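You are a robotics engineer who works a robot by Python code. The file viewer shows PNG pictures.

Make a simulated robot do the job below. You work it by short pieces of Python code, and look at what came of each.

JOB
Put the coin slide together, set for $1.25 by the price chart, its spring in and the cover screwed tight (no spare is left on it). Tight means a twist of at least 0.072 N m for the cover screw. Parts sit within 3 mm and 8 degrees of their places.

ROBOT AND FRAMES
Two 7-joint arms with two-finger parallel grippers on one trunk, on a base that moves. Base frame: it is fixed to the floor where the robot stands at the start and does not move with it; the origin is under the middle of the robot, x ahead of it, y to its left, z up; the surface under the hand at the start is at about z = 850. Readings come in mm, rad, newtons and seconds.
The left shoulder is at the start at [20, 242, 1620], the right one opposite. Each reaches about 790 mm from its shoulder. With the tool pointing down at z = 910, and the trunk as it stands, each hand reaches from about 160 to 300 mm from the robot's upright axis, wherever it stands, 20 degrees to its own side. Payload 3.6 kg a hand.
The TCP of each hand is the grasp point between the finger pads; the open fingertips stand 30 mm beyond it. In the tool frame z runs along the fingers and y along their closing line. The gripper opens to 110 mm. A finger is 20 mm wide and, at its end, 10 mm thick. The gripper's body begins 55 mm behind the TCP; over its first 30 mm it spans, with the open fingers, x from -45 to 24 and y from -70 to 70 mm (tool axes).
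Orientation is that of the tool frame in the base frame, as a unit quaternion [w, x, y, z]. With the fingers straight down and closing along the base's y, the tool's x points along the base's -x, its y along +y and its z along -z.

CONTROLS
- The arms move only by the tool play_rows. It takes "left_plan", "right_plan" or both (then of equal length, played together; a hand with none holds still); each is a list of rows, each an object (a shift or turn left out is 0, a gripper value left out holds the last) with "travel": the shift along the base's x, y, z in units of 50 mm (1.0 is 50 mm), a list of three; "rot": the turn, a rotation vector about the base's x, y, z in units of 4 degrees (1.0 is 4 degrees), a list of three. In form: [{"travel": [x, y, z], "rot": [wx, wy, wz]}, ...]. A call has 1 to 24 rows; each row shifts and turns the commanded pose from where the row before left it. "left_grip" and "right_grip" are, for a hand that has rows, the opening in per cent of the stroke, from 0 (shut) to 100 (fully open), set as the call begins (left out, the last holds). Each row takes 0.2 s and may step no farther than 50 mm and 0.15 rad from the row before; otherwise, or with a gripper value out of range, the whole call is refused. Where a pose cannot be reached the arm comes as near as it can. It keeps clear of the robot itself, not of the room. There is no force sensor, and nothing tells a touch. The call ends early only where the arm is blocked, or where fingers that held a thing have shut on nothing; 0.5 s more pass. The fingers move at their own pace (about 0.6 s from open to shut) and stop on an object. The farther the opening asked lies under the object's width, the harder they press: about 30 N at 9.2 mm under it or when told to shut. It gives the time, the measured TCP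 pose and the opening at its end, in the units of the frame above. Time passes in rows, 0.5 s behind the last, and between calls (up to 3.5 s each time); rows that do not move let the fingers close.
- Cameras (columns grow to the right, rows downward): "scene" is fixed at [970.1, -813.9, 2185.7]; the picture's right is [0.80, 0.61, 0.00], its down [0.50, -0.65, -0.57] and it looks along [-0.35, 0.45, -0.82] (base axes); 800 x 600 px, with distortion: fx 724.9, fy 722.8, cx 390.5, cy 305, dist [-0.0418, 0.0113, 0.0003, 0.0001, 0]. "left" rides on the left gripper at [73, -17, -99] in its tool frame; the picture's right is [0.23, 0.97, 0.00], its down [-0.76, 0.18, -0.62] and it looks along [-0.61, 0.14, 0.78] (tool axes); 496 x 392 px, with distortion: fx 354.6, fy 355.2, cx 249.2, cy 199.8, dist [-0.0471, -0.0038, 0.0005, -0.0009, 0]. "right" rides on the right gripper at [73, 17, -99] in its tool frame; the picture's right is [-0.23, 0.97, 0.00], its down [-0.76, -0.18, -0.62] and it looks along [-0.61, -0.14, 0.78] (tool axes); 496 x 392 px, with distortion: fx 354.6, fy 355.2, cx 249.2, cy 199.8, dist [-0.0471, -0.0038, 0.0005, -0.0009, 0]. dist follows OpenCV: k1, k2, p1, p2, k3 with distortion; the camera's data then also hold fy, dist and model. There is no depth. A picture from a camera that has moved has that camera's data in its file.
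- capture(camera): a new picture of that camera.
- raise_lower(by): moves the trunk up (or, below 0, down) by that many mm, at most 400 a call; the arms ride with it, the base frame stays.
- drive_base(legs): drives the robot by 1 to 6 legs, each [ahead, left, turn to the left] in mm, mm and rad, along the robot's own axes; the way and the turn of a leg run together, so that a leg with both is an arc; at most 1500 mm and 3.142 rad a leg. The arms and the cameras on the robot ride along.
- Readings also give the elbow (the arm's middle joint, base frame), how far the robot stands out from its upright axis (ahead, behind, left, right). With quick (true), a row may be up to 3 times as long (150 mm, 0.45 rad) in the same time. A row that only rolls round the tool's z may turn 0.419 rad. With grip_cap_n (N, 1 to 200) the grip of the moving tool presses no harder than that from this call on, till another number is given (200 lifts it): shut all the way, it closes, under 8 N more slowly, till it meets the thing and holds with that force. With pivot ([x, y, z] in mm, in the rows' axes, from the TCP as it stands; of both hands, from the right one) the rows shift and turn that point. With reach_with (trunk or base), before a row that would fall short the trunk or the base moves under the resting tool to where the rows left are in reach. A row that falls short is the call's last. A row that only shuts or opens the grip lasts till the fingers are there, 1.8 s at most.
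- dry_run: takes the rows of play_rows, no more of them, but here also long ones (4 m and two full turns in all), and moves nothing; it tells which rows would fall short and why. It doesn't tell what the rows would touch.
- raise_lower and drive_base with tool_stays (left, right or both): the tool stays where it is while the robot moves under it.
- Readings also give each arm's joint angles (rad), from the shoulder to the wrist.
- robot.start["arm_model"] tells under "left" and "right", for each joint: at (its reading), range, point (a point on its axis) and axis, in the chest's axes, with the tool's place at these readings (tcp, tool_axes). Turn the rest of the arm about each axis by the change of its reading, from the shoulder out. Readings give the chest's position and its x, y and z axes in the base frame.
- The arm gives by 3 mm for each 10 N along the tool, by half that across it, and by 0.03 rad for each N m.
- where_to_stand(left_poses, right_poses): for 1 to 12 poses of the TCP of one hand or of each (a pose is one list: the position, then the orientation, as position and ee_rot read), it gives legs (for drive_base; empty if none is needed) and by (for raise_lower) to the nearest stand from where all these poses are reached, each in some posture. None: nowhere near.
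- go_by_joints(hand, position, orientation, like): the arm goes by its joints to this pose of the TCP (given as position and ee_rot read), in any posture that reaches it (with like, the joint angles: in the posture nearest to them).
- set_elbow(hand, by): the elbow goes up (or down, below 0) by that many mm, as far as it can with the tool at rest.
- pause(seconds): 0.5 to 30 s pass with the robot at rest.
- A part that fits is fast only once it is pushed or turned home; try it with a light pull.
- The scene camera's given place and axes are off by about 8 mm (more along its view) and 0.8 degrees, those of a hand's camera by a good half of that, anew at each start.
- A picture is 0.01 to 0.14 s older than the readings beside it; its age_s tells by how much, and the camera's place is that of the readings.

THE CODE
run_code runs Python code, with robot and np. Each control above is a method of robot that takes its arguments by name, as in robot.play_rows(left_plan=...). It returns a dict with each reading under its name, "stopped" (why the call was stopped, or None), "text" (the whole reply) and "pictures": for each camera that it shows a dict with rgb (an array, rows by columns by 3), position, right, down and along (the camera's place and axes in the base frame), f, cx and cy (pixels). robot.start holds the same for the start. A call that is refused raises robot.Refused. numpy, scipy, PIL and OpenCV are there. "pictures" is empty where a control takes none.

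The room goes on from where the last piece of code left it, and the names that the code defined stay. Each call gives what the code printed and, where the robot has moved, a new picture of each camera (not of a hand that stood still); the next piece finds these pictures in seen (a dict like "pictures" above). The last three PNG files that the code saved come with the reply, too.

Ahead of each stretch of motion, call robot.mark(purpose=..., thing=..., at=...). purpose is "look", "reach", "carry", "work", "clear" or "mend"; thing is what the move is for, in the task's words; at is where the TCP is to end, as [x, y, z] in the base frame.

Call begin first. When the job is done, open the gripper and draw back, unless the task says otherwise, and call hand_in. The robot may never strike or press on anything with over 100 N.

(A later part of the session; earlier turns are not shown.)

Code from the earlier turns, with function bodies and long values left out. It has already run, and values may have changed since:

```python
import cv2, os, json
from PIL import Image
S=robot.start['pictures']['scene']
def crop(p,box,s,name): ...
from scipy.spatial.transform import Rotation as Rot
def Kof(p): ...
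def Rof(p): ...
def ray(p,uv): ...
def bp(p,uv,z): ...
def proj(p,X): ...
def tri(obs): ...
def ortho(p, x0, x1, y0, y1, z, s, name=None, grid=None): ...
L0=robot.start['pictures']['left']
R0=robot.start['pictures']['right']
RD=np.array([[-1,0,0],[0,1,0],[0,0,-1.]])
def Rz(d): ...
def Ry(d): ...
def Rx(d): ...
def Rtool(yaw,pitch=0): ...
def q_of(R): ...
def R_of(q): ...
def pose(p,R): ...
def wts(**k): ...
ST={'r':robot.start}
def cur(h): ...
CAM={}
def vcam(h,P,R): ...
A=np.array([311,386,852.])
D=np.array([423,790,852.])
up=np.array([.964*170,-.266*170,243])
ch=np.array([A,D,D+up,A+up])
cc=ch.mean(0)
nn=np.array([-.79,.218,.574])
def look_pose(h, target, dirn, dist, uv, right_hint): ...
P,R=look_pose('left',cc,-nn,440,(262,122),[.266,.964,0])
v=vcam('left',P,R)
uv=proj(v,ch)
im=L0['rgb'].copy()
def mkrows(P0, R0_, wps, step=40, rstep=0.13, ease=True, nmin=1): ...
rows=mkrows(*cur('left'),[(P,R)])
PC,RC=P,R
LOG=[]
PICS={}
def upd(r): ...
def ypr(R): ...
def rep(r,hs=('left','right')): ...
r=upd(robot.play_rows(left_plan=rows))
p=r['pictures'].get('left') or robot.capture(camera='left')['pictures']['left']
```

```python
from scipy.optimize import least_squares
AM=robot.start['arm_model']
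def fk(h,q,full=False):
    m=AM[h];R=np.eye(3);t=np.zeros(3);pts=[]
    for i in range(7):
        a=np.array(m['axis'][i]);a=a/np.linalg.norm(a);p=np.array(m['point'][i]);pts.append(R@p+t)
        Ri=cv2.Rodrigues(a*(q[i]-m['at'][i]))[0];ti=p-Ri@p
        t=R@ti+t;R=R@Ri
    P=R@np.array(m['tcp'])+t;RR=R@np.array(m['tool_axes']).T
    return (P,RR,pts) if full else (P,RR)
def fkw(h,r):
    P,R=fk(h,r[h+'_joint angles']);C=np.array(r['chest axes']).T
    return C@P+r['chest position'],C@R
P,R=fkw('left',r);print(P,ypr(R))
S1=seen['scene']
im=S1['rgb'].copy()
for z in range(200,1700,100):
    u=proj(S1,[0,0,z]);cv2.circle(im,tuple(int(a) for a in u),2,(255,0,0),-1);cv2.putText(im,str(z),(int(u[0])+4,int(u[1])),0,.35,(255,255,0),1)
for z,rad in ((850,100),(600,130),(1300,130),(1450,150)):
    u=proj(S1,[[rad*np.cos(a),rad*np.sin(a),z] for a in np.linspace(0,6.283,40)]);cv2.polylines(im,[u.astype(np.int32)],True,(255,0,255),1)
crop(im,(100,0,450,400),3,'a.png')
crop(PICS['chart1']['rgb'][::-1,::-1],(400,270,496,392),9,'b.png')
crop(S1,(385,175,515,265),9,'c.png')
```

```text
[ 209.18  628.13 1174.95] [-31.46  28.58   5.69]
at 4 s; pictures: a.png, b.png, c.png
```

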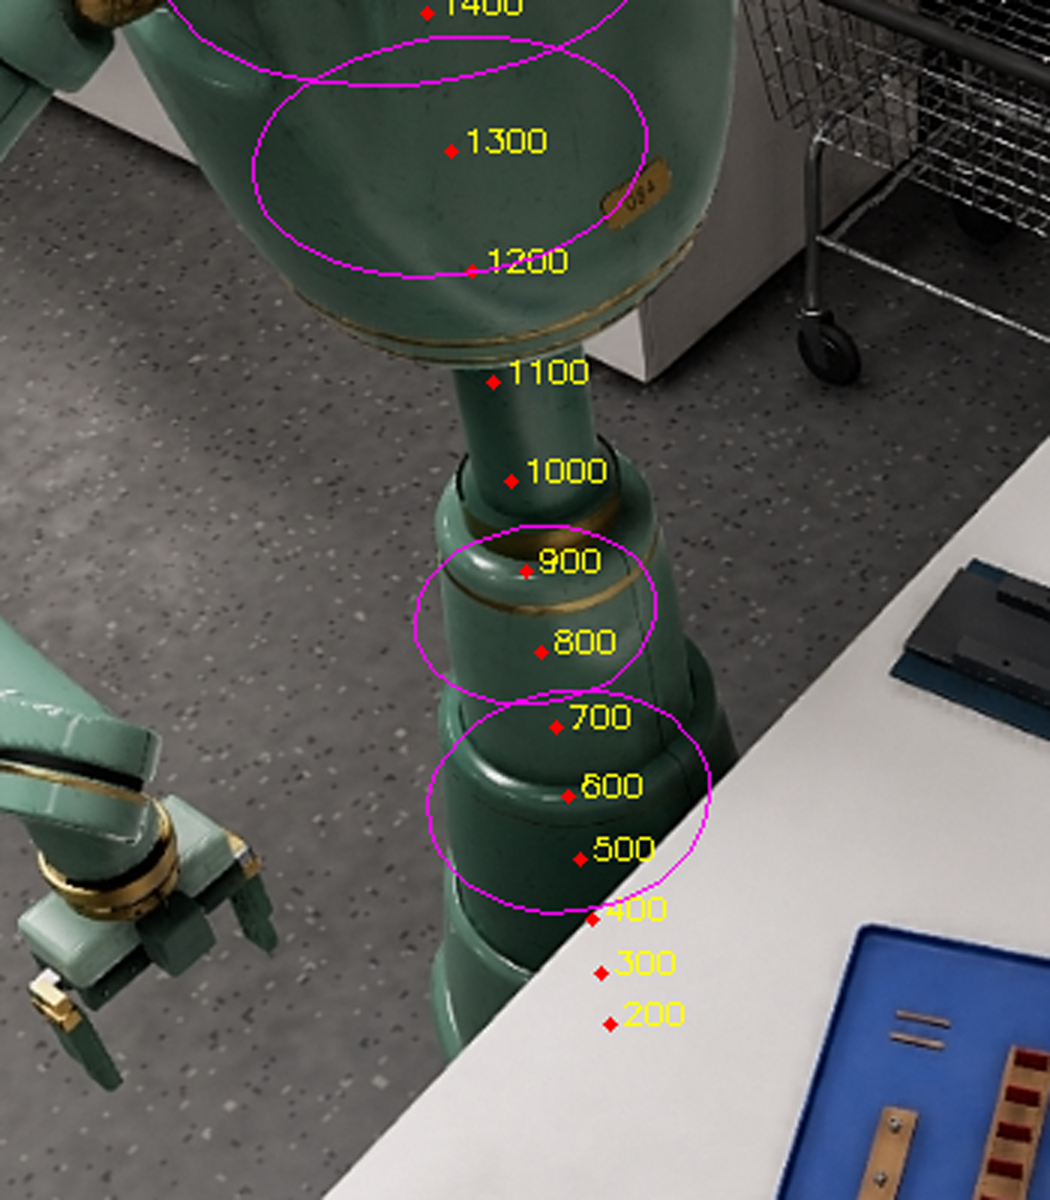

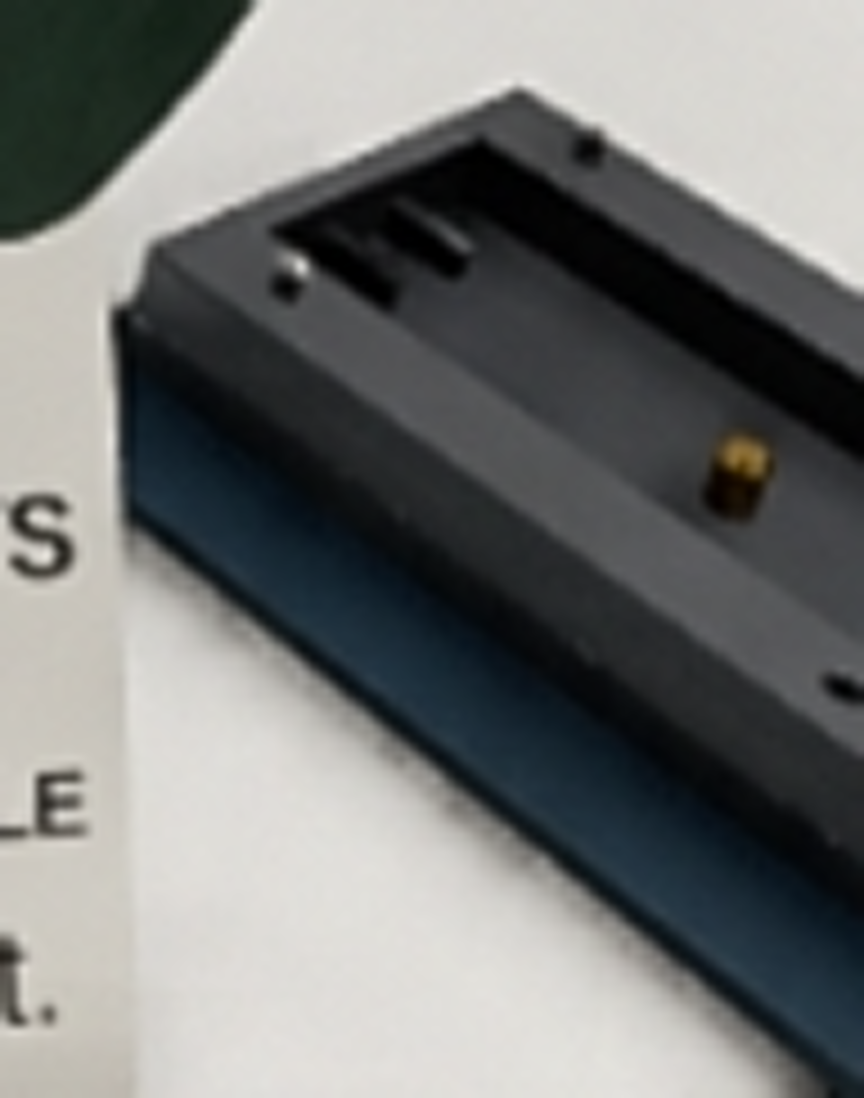

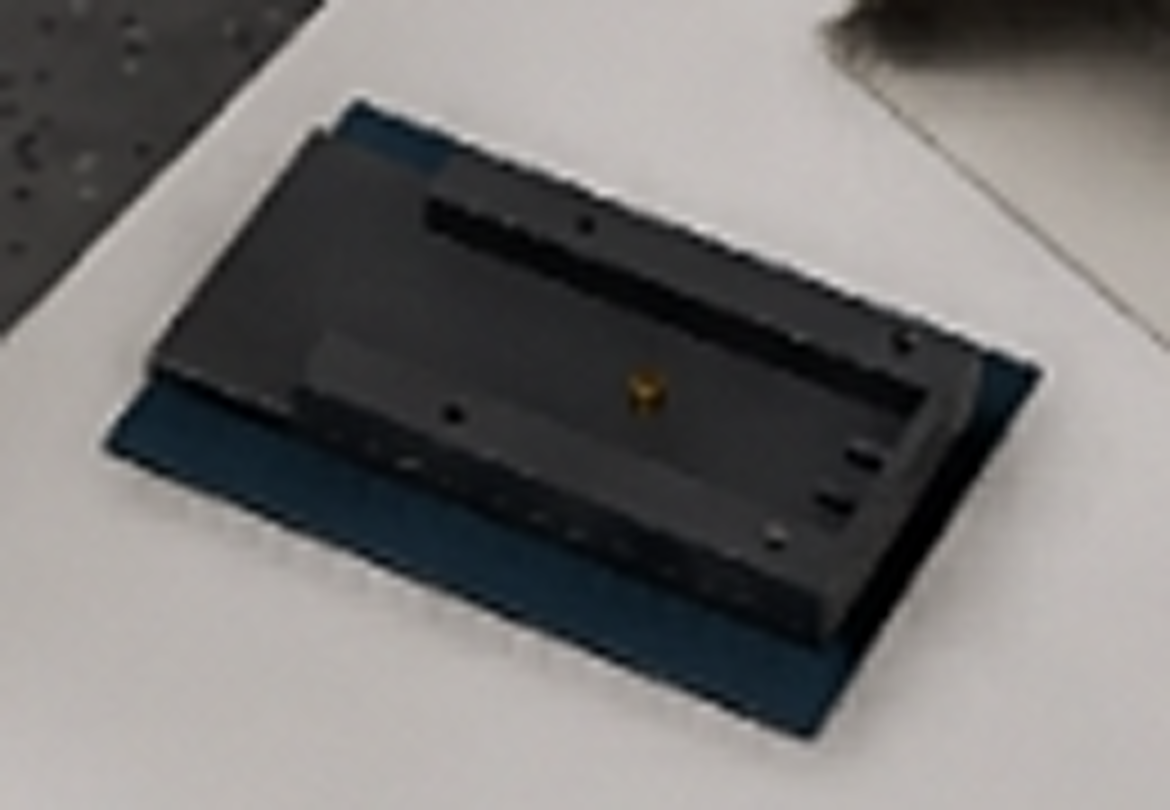

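```python
def dirv(az,el): a,e=np.radians([az,el]);return np.array([np.cos(a)*np.cos(e),np.sin(a)*np.cos(e),np.sin(e)])
PW,RW=look_pose('left',[335,230,875],dirv(-55,-40),330,(240,140),dirv(35,0))
print(PW,ypr(RW))
hous=np.array([[240,165,860],[226,270,860],[452,195,875],[438,298,875]])
PW1=PW+[0,0,130]
print(proj(vcam('left',PW,RW),hous),proj(vcam('left',PW1,RW),hous))
print('tips',PW+RW@[0,60,30],PW+RW@[0,-60,30])
P0,R0_=cur('left')
for f in (.2,.35,.5,.75,1):
    p=P0+f*(PW1-P0);rr=Rot.from_rotvec(f*Rot.from_matrix(RW@R0_.T).as_rotvec()).as_matrix()@R0_
    print(f,proj(vcam('left',p,rr),ch[:2]).ravel())
rows=mkrows(P0,R0_,[(PW1,RW)]);print(len(rows),robot.dry_run(left_plan=rows)['text'])
```

```text
[ 254.1   352.02 1020.91] [-68.18  20.24   5.93]
[[116.87 127.18]
 [146.5   37.27]
 [305.72 194.13]
 [371.09 142.83]] [[137.72  40.38]
 [166.71 -49.55]
 [296.16 111.6 ]
 [348.41  53.65]]
tips [315.41 367.76 998.72] [206.2  319.42 987.1 ]
0.2 [137.86   1.54 525.28 -45.95]
0.35 [175.27  -1.04 590.49 -87.07]
0.5 [ 211.13  -10.78  647.49 -131.4 ]
0.75 [268.43 -45.55 298.37 155.28]
1 [   322.68   -110.28 -66368.73  67774.91]
9 every row is in reach
at 4 s; pictures: scene
```

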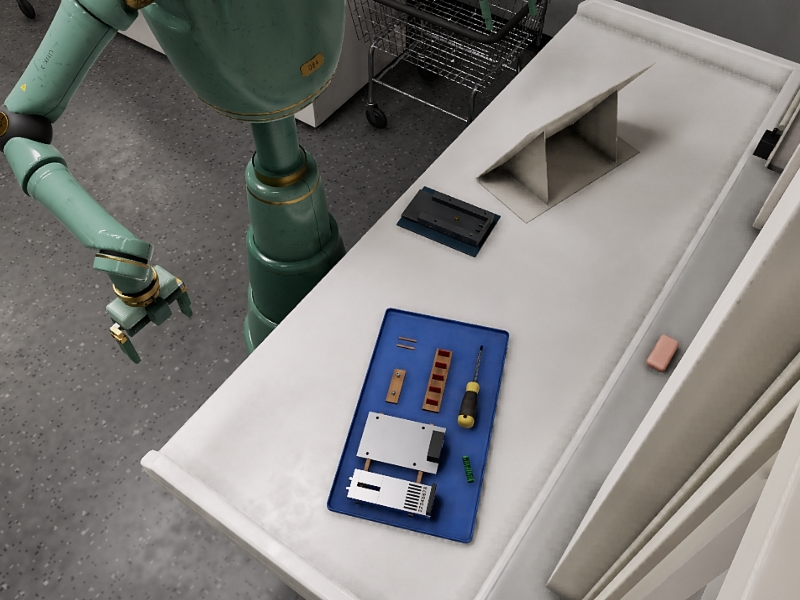

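```python
def cap(c,name=None):
    r=robot.capture(camera=c);p=r['pictures'][c]
    p['rd']={k:v for k,v in (r if 'left_position' in r else ST['r']).items() if k not in('pictures','text','arm_model')}
    if name:PICS[name]=p
    return p
def show(p,name,s=2.5,flip=False):
    im=p['rgb'][::-1,::-1] if flip else p['rgb']
    Image.fromarray(cv2.resize(im,None,fx=s,fy=s,interpolation=cv2.INTER_CUBIC)).save(name)
PICS['chart1']['rd']=LOG[-1]
PW=np.array([235,390,1030.]);PW1=PW+[0,0,130];RW1=Rtool(-68,10)
Pm=P0+.25*(PW1-P0);Rm=Rtool(-36,17)
robot.mark(purpose='look',thing='coin slide housing',at=PW1.tolist())
r=upd(robot.play_rows(left_plan=mkrows(P0,R0_,[(Pm,Rm)])));rep(r,['left'])
p=cap('left','chart2');show(p,'a.png',flip=True);print(p['rd'].keys())
r=upd(robot.play_rows(left_plan=mkrows(Pm,Rm,[(PW1,RW1)])));rep(r,['left'])
p=cap('left','h1');show(p,'b.png')
```

```text
t 4.7 stopped None base [-2.5, -1.3, -0.003] chest [-0.3, 0.5, 1619.8]
  left [215.9, 567.8, 1171.2] [-36.06  16.73   0.25] w 110.1 q [-0.81, 1.063, 0.349, 1.543, 1.749, -1.037, -0.726]
dict_keys(['stopped', 'time_s', 'left_position', 'left_ee_rot', 'left_gripper_width', 'left_joint angles', 'left_elbow', 'right_position', 'right_ee_rot', 'right_gripper_width', 'right_joint angles', 'right_elbow', "left joints allow a turn about the tool's z of", 'trunk travel left (down, up)', 'robot x, y, heading', 'stands out', 'chest position', 'chest axes'])
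t 6.3 stopped None base [-2.5, -1.3, -0.003] chest [0.0, 0.5, 1619.9]
  left [237.3, 389.2, 1160.7] [-68.07   9.64  -0.13] w 110.1 q [-0.442, 1.077, -0.182, 1.958, 1.34, -1.274, -0.428]
at 6 s; pictures: scene, left, a.png, b.png
```

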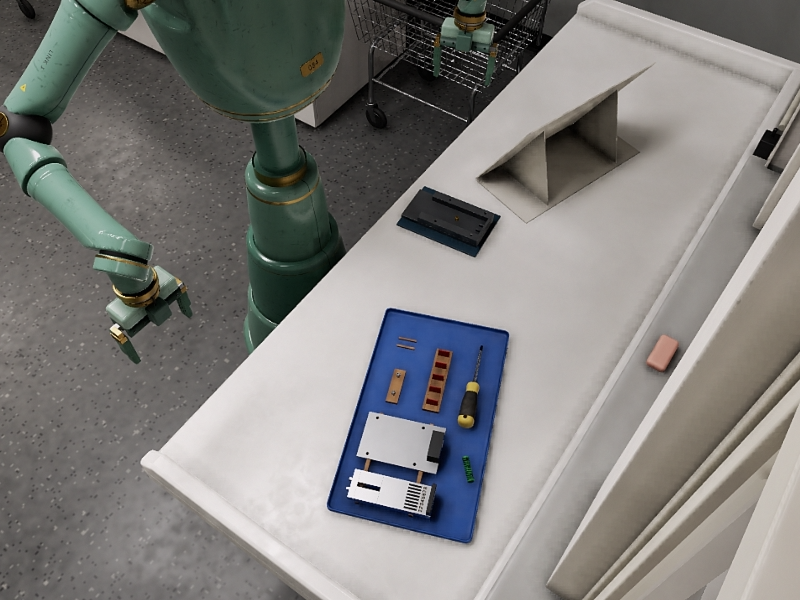

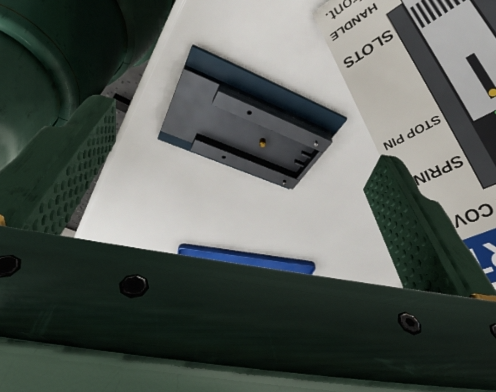

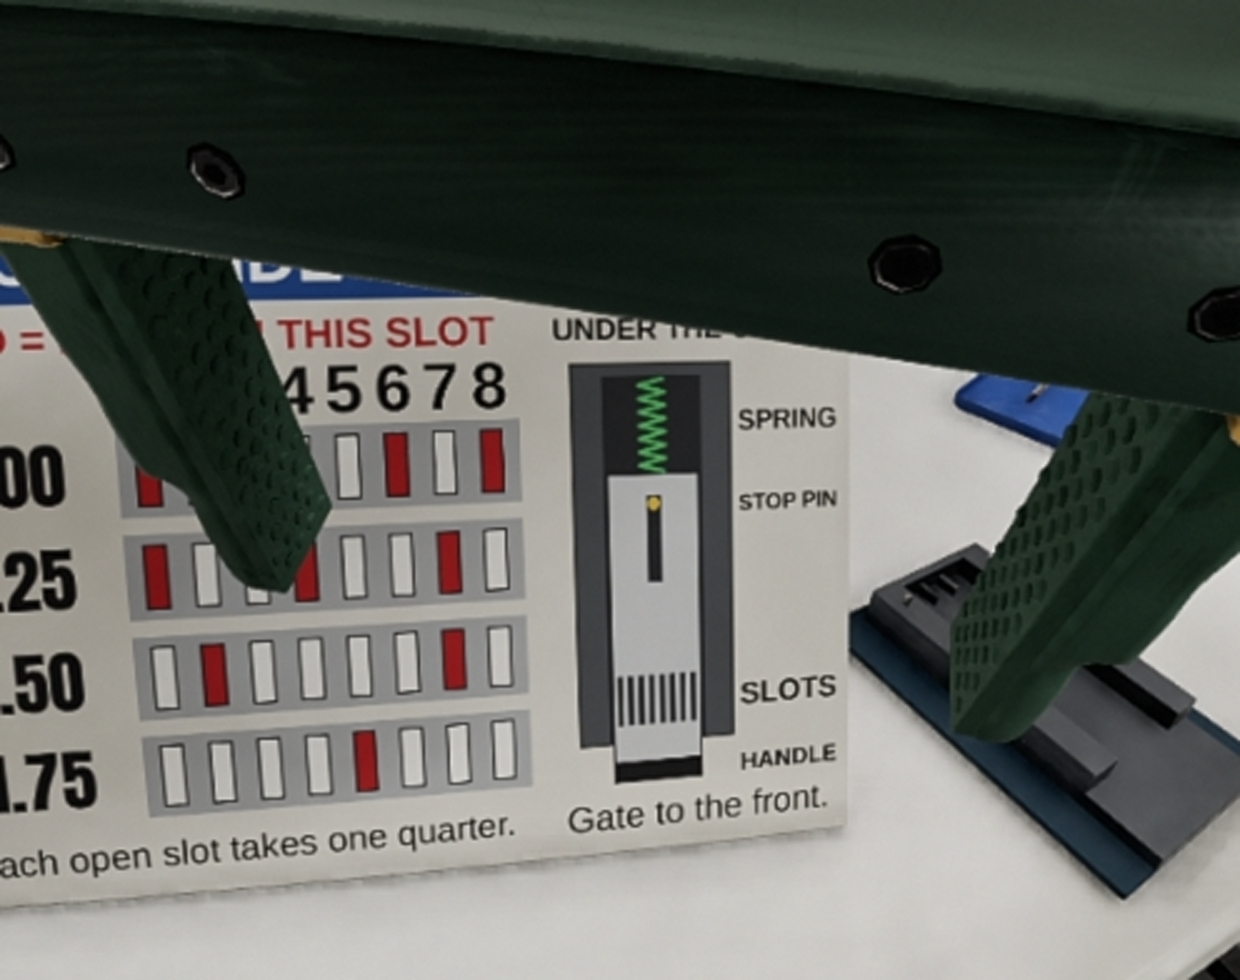

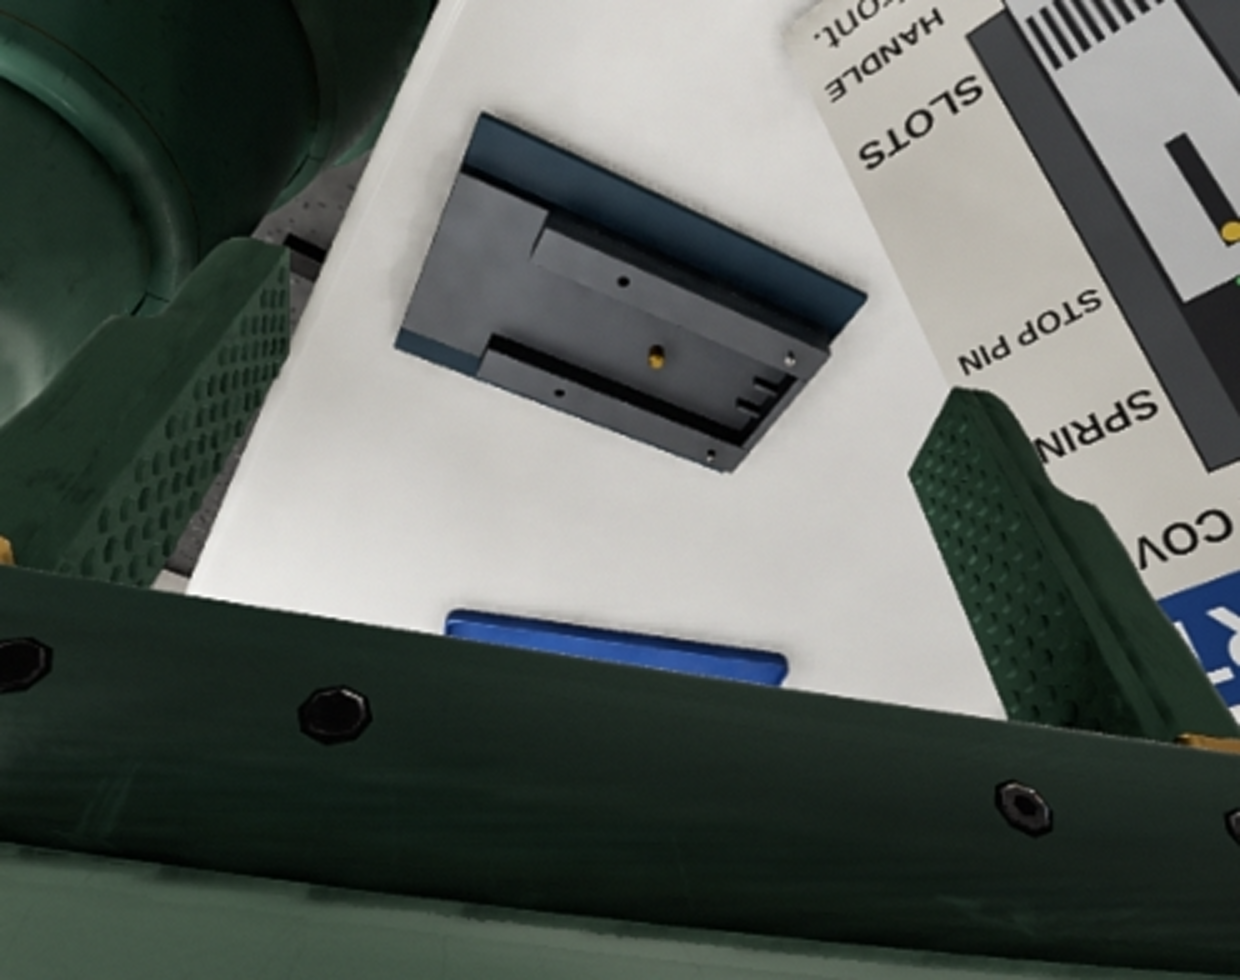

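```python
p=PICS['h1']
for uv in ((175,0),(140,78),(75,237)): print(bp(p,uv,848))
for uv in ((115,96),(130,103),(70,224),(76,228),(130,66),(112,84),(140,60)): print(uv,bp(p,uv,0),bp(p,uv,200))
g=(255*(p['rgb']/255.)**.6).astype('u1')
crop(g,(0,0,200,250),4,'a.png')
print(tri([(PICS['h1'],(262.5,144.6)),(PICS['chart1'],(495-(400+742/9-.5),391-(270+455/9-.5))),(L0,(398,2))]))
print(tri([(PICS['h1'],(192.5,44.5)),(PICS['chart2'],(495-(1125/2.5-.5),391-(899/2.5-.5)))]))
print(tri([(PICS['h1'],(346.7,118)),(L0,(429.5,77.5))]))
```

```text
[185.2 301.9 848. ]
[190.13 194.3  848.  ]
[ 214.54 -209.76  848.  ]
(115, 96) [ 141.21 -514.69    0.  ] [ 148.71 -357.77  200.  ]
(130, 103) [ 204.24 -509.73    0.  ] [ 201.63 -353.6   200.  ]
(70, 224) [  210.94 -1522.97     0.  ] [  207.26 -1204.34   200.  ]
(76, 228) [  251.3  -1540.41     0.  ] [  241.14 -1218.98   200.  ]
(130, 66) [ 143.67 -353.56    0.  ] [ 150.78 -222.48  200.  ]
(112, 84) [ 112.5  -468.79    0.  ] [ 124.61 -319.23  200.  ]
(140, 60) [ 165.86 -308.43    0.  ] [ 169.41 -184.59  200.  ]
(array([362.25, 220.64, 878.37]), [[1.1, 0.5], [-2.8, -2.1], [0.1, 2.5]])
(array([223.3 , 274.48, 856.39]), [[0.5, 0.1], [-0.5, -0.3]])
(array([430.99, 307.96, 858.03]), [[0.0, 0.0], [-0.0, -0.0]])
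at 6 s; pictures: a.png
```

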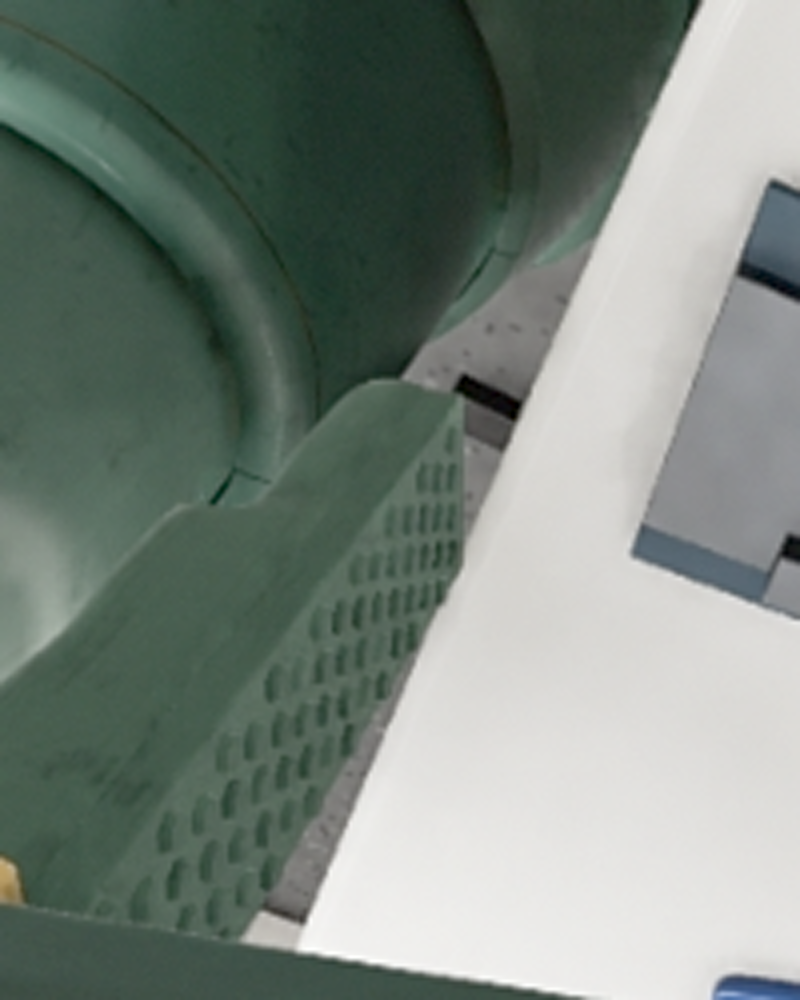

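```python
th=np.radians(45)+.003
V=np.array([[np.sin(th),-(1-np.cos(th))],[1-np.cos(th),np.sin(th)]])/th
al=np.linalg.solve(V,[35+2.5,-100+1.3]);print(al)
robot.mark(purpose='reach',thing='slide',at=[572,-309,1040])
r=upd(robot.drive_base(legs=[[float(al[0]),float(al[1]),float(th)]],tool_stays='left'));rep(r);print(r['text'])
p=cap('right','t1');show(p,'a.png');cap('left','h2');
```

```text
[  -3.37 -108.32]
t 13.3 stopped None base [37.5, -100.2, 0.794] chest [38.7, -98.2, 1620.2]
  left [233.7, 388.9, 1160.5] [-67.41   9.83  -0.06] w 110.1 q [0.686, 0.326, -0.724, 1.038, 1.375, -1.772, -1.052]
  right [577.0, -301.9, 1169.4] [45.54 -0.11  0.04] w 109.9 q [-0.468, 0.848, 0.276, 1.696, 1.4, -1.672, 0.421]
time_s: 13.3
left_position: [233.7, 388.9, 1160.5]
left_ee_rot: [0.071, 0.553, 0.829, -0.048]
left_gripper_width: 110.1
left_joint angles: [0.686, 0.326, -0.724, 1.038, 1.375, -1.772, -1.052]
left_elbow: [-34.2, 287.8, 1401.0]
right_position: [577.0, -301.9, 1169.4]
right_ee_rot: [-0.001, -0.387, 0.922, 0.0]
right_gripper_width: 109.9
right_joint angles: [-0.468, 0.848, 0.276, 1.696, 1.4, -1.672, 0.421]
right_elbow: [349.1, -467.0, 1427.7]
trunk travel left (down, up): [-734.0, 29.0]
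robot x, y, heading: [37.5, -100.2, 0.794]
stands out: [559.0, 303.0, 400.0, 597.0]
chest position: [38.7, -98.2, 1620.2]
chest axes: [[0.6996, 0.7146, -0.0005], [-0.7146, 0.6996, -0.0002], [0.0002, 0.0005, 1.0]]
at 13 s; pictures: scene, right, left, a.png
```

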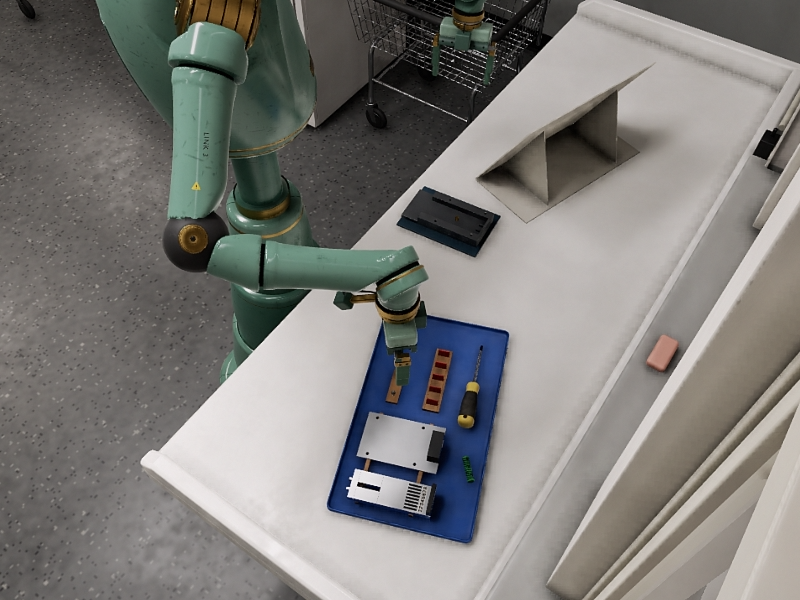

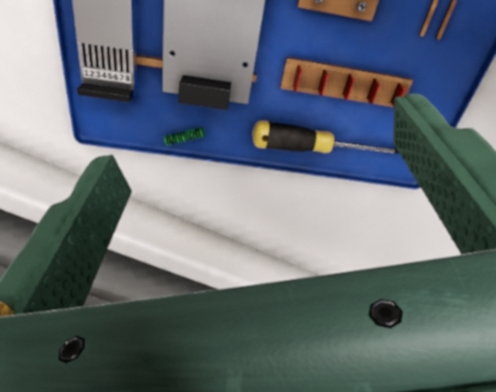

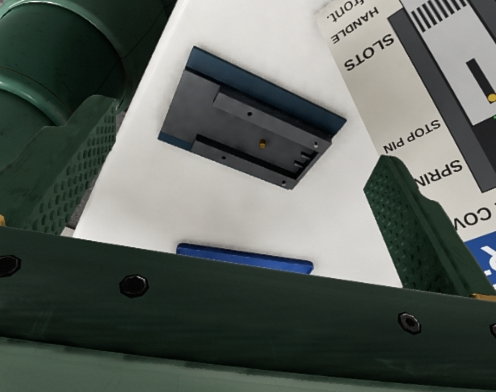

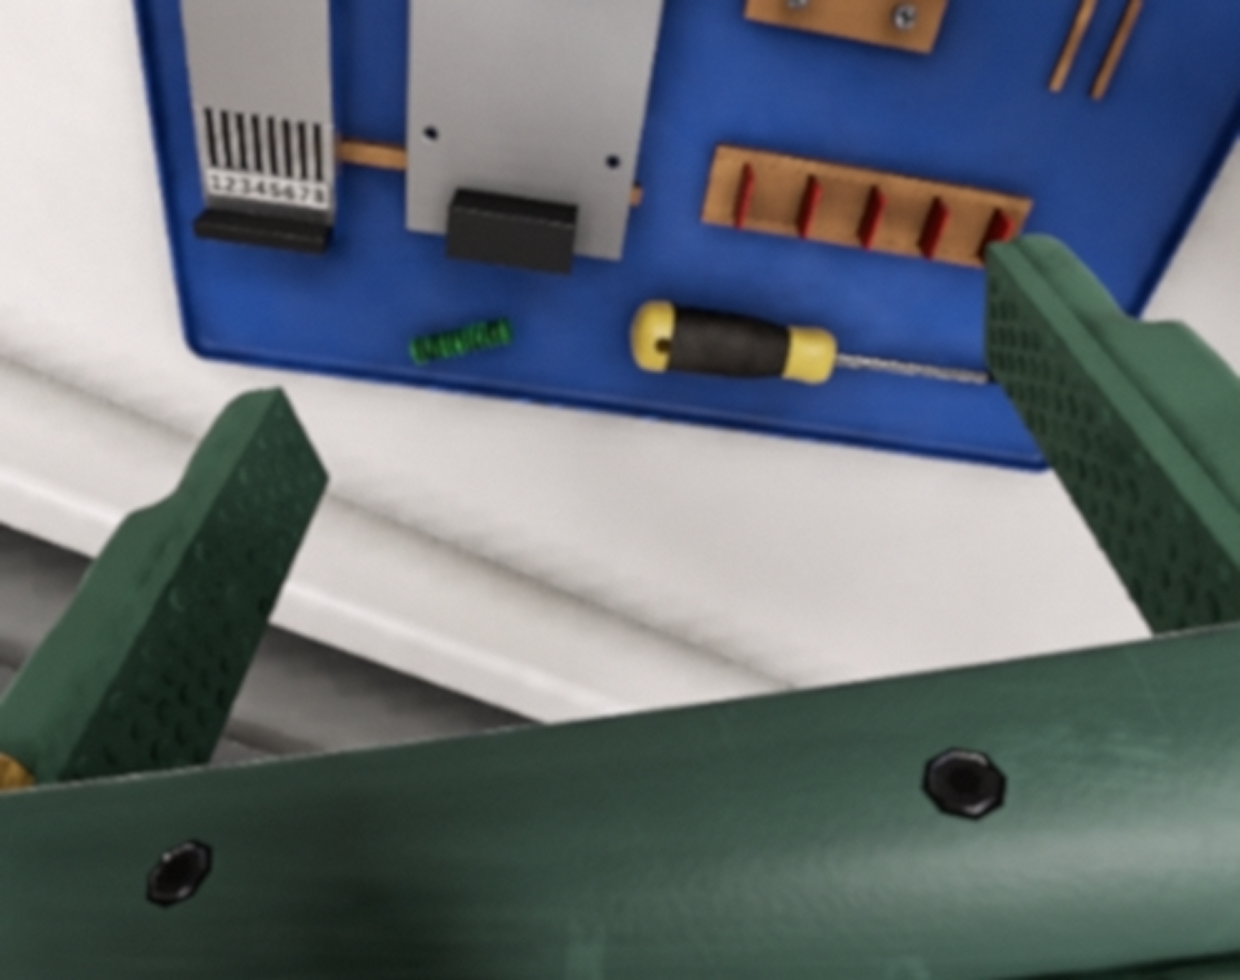

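```python
r=upd(robot.raise_lower(by=-130));rep(r)
p=cap('right','t2');show(p,'a.png');p=cap('left','h3');show(p,'b.png');cap('scene','s2')
r=upd(robot.raise_lower(by=-205,tool_stays='both'));rep(r);print(r['text'])
cap('right','t3');cap('left','h4');cap('scene','s3');
```

```text
t 15.4 stopped None base [37.5, -100.2, 0.794] chest [38.9, -98.1, 1491.0]
  left [232.8, 388.9, 1031.0] [-67.41   9.83  -0.06] w 110.1 q [0.689, 0.339, -0.738, 1.056, 1.386, -1.766, -1.042]
  right [577.9, -301.9, 1040.8] [45.54 -0.15 -0.06] w 109.9 q [-0.581, 1.237, -0.003, 1.703, 1.492, -1.211, 0.482]
t 19.2 stopped None base [37.5, -100.2, 0.794] chest [56.9, -78.1, 1284.6]
  left [231.3, 389.7, 1031.9] [-67.41   9.83  -0.06] w 110.1 q [1.004, 0.597, -0.82, 1.625, 2.073, -2.337, -0.321]
  right [577.7, -302.1, 1040.7] [45.65 -0.    0.  ] w 109.9 q [-1.14, 1.107, 1.166, 2.121, 2.021, -1.932, 0.744]
time_s: 19.2
left_position: [231.3, 389.7, 1031.9]
left_ee_rot: [0.071, 0.553, 0.829, -0.048]
left_gripper_width: 110.1
left_joint angles: [1.004, 0.597, -0.82, 1.625, 2.073, -2.337, -0.321]
left_elbow: [-56.0, 376.7, 1140.5]
right_position: [577.7, -302.1, 1040.7]
right_ee_rot: [0.0, -0.388, 0.922, 0.0]
right_gripper_width: 109.9
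right_joint angles: [-1.14, 1.107, 1.166, 2.121, 2.021, -1.932, 0.744]
right_elbow: [377.5, -512.6, 1232.4]
trunk travel left (down, up): [-399.0, 364.0]
robot x, y, heading: [37.5, -100.2, 0.794]
stands out: [558.0, 303.0, 478.0, 603.0]
chest position: [56.9, -78.1, 1284.6]
chest axes: [[0.6978, 0.7125, -0.0741], [-0.7145, 0.6997, 0.0001], [0.0519, 0.0528, 0.9973]]
at 19 s; pictures: scene, right, left, a.png, b.png
```

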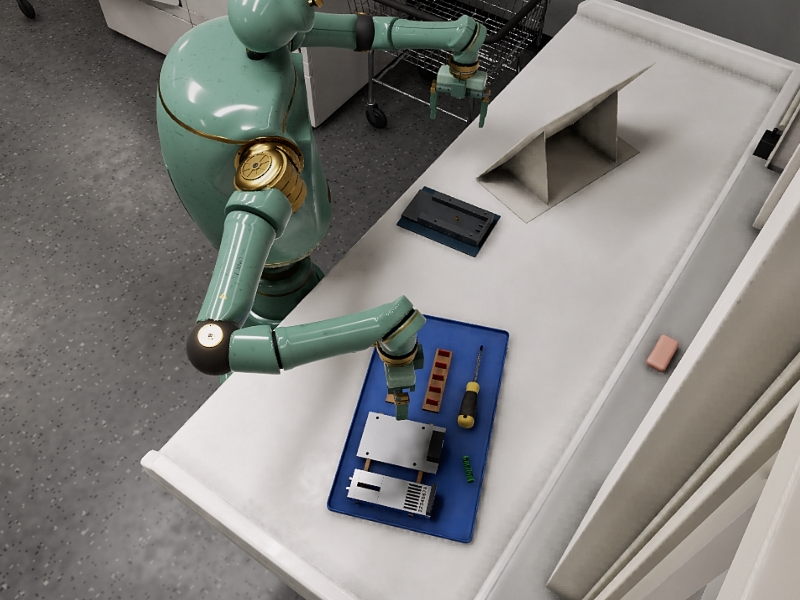

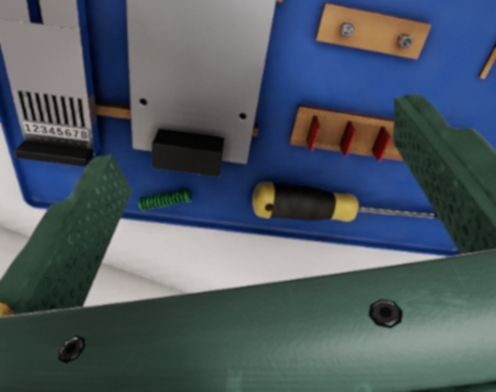

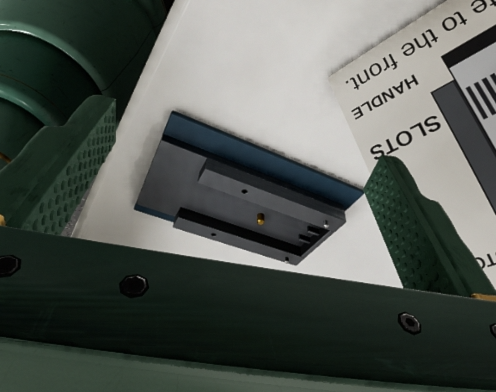

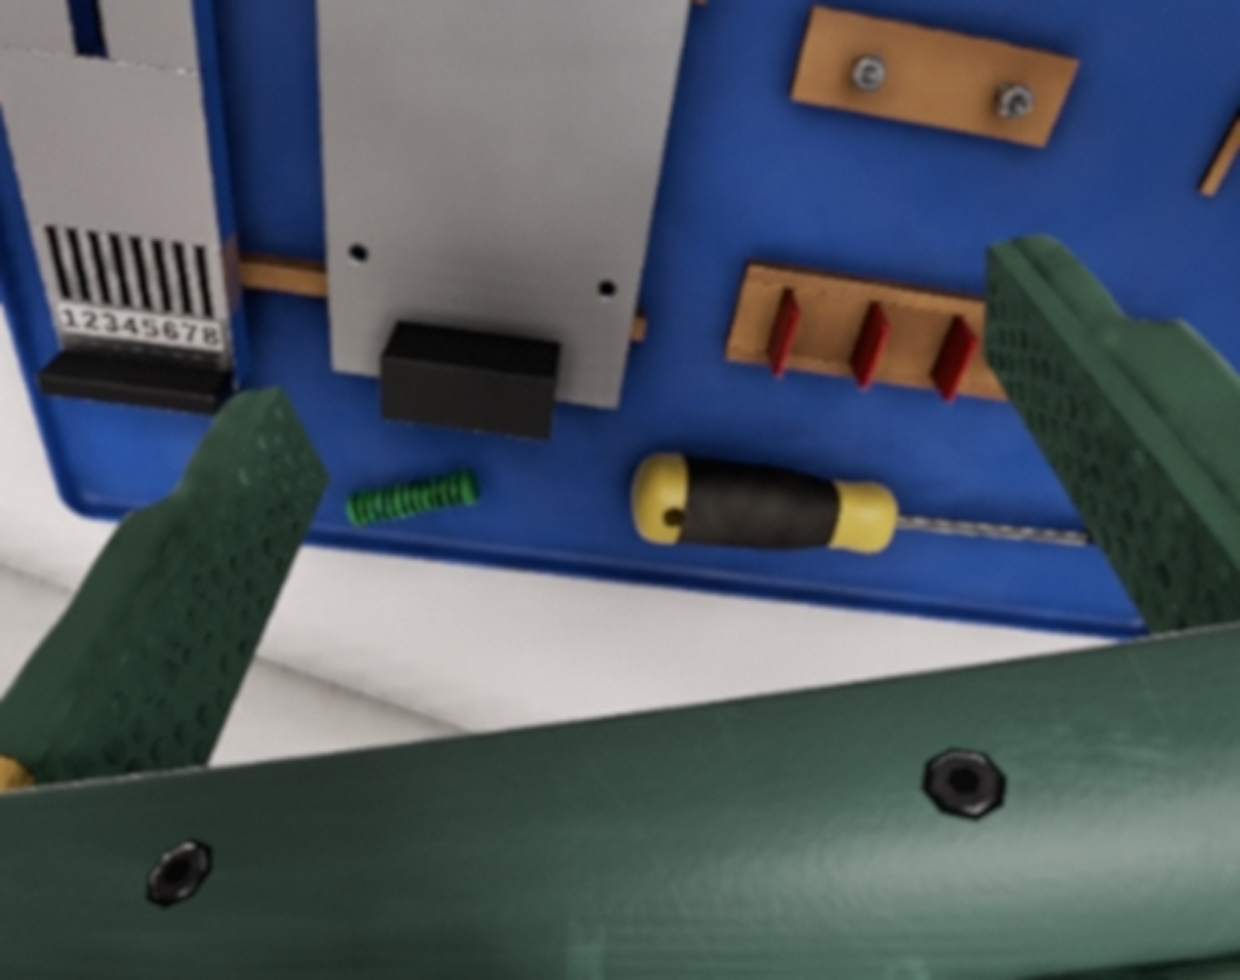

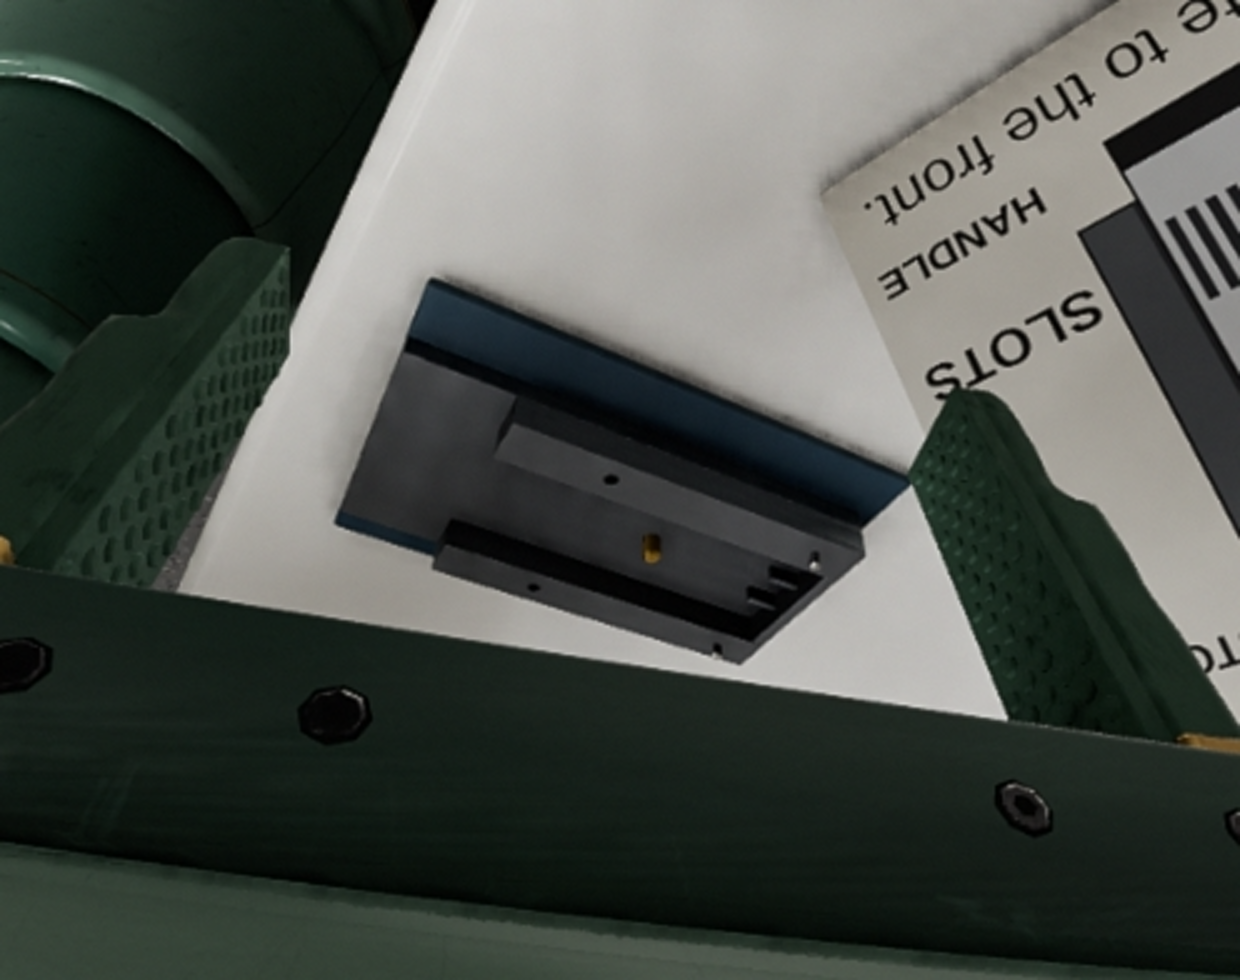

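```python
L0['rd']=R0['rd']={k:v for k,v in robot.start.items() if k not in('pictures','text','arm_model')}
PICS['L0']=L0;PICS['R0']=R0
for h,ns in (('left',['L0','chart1','chart2','h1','h2','h3','h4']),('right',['R0','t1','t2','t3'])):
    for n in ns:
        p=PICS[n];rd=p['rd'];P=np.array(rd[h+'_position']);R=R_of(rd[h+'_ee_rot']);Pf,Rf=fkw(h,rd)
        print(n,R.T@(p['position']-P),np.degrees(Rot.from_matrix(R.T@Rof(p)@CAM[h][1].T).as_rotvec()),'| fk-rd',Pf-P,np.degrees(Rot.from_matrix(Rf@R.T).as_rotvec()))
def zoom(p,box,s,name=None,gam=1,pts=None,tick=10):
    im=p['rgb'] if isinstance(p,dict) else p
    x0,y0,x1,y1=box
    c=cv2.resize(im[y0:y1,x0:x1],None,fx=s,fy=s,interpolation=cv2.INTER_CUBIC)
    if gam!=1:c=(255*(c/255.)**gam).astype('u1')
    c=np.ascontiguousarray(c)
    for x in range(-(-x0//tick)*tick,x1,tick):
        X=int((x-x0+.5)*s);cv2.line(c,(X,0),(X,6),(255,255,0),1);cv2.putText(c,str(x),(X-10,18),0,.35,(255,255,0),1)
    for y in range(-(-y0//tick)*tick,y1,tick):
        Y=int((y-y0+.5)*s);cv2.line(c,(0,Y),(6,Y),(255,255,0),1);cv2.putText(c,str(y),(8,Y+4),0,.35,(255,255,0),1)
    if pts is not None:
        for u in np.atleast_2d(pts): cv2.circle(c,(int((u[0]-x0+.5)*s),int((u[1]-y0+.5)*s)),2,(255,0,255),-1)
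    if name:Image.fromarray(c).save(name)
    return c
zoom(PICS['t3'],(0,0,280,230),5,'a.png',.8)
zoom(PICS['h4'],(125,100,375,275),6,'b.png',.6)
zoom(S,(335,400,480,530),9,'c.png',.8)
```

```text
L0 [  73.54  -17.65 -100.04] [0. 0. 0.] | fk-rd [-1.49  0.12  0.79] [-0.12  0.01 -0.09]
chart1 [ 71.53 -17.58 -99.78] [-0.01  0.03 -0.14] | fk-rd [ 0.08 -0.37  0.15] [-0.02  0.09 -0.08]
chart2 [ 72.99 -17.42 -99.7 ] [ 0.01  0.03 -0.08] | fk-rd [-1.78  1.   -0.62] [0.03 0.09 0.04]
h1 [ 71.84 -18.14 -99.69] [ 0.1   0.02 -0.15] | fk-rd [-1.22  0.27 -0.04] [0.07 0.08 0.09]
h2 [ 74.08 -18.36 -99.08] [-0.09 -0.08  0.03] | fk-rd [-0.91  0.61 -0.46] [ 0.04  0.02 -0.06]
h3 [ 74.3  -17.08 -99.12] [-0.17  0.05 -0.07] | fk-rd [-1.65 -0.44 -0.07] [ 0.07 -0.1   0.03]
h4 [ 73.06 -16.22 -98.5 ] [-0.19  0.05 -0.08] | fk-rd [ 0.85  1.3  -0.88] [ 0.15 -0.06  0.01]
R0 [ 73.    18.8  -97.65] [0. 0. 0.] | fk-rd [-1.58  0.97  0.09] [ 0.08 -0.11  0.01]
t1 [ 72.65  16.25 -99.45] [ 0.03 -0.03 -0.12] | fk-rd [ 0.3  -0.2   0.91] [ 0.01  0.   -0.07]
t2 [ 73.57  16.78 -98.73] [-0.06 -0.03 -0.02] | fk-rd [-2.24 -1.75  0.39] [ 0.07  0.03 -0.07]
t3 [ 73.42  17.02 -98.8 ] [-0.02  0.11  0.02] | fk-rd [-1.31  1.03 -0.16] [-0.11  0.13 -0.07]
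at 19 s; pictures: a.png, b.png, c.png
```

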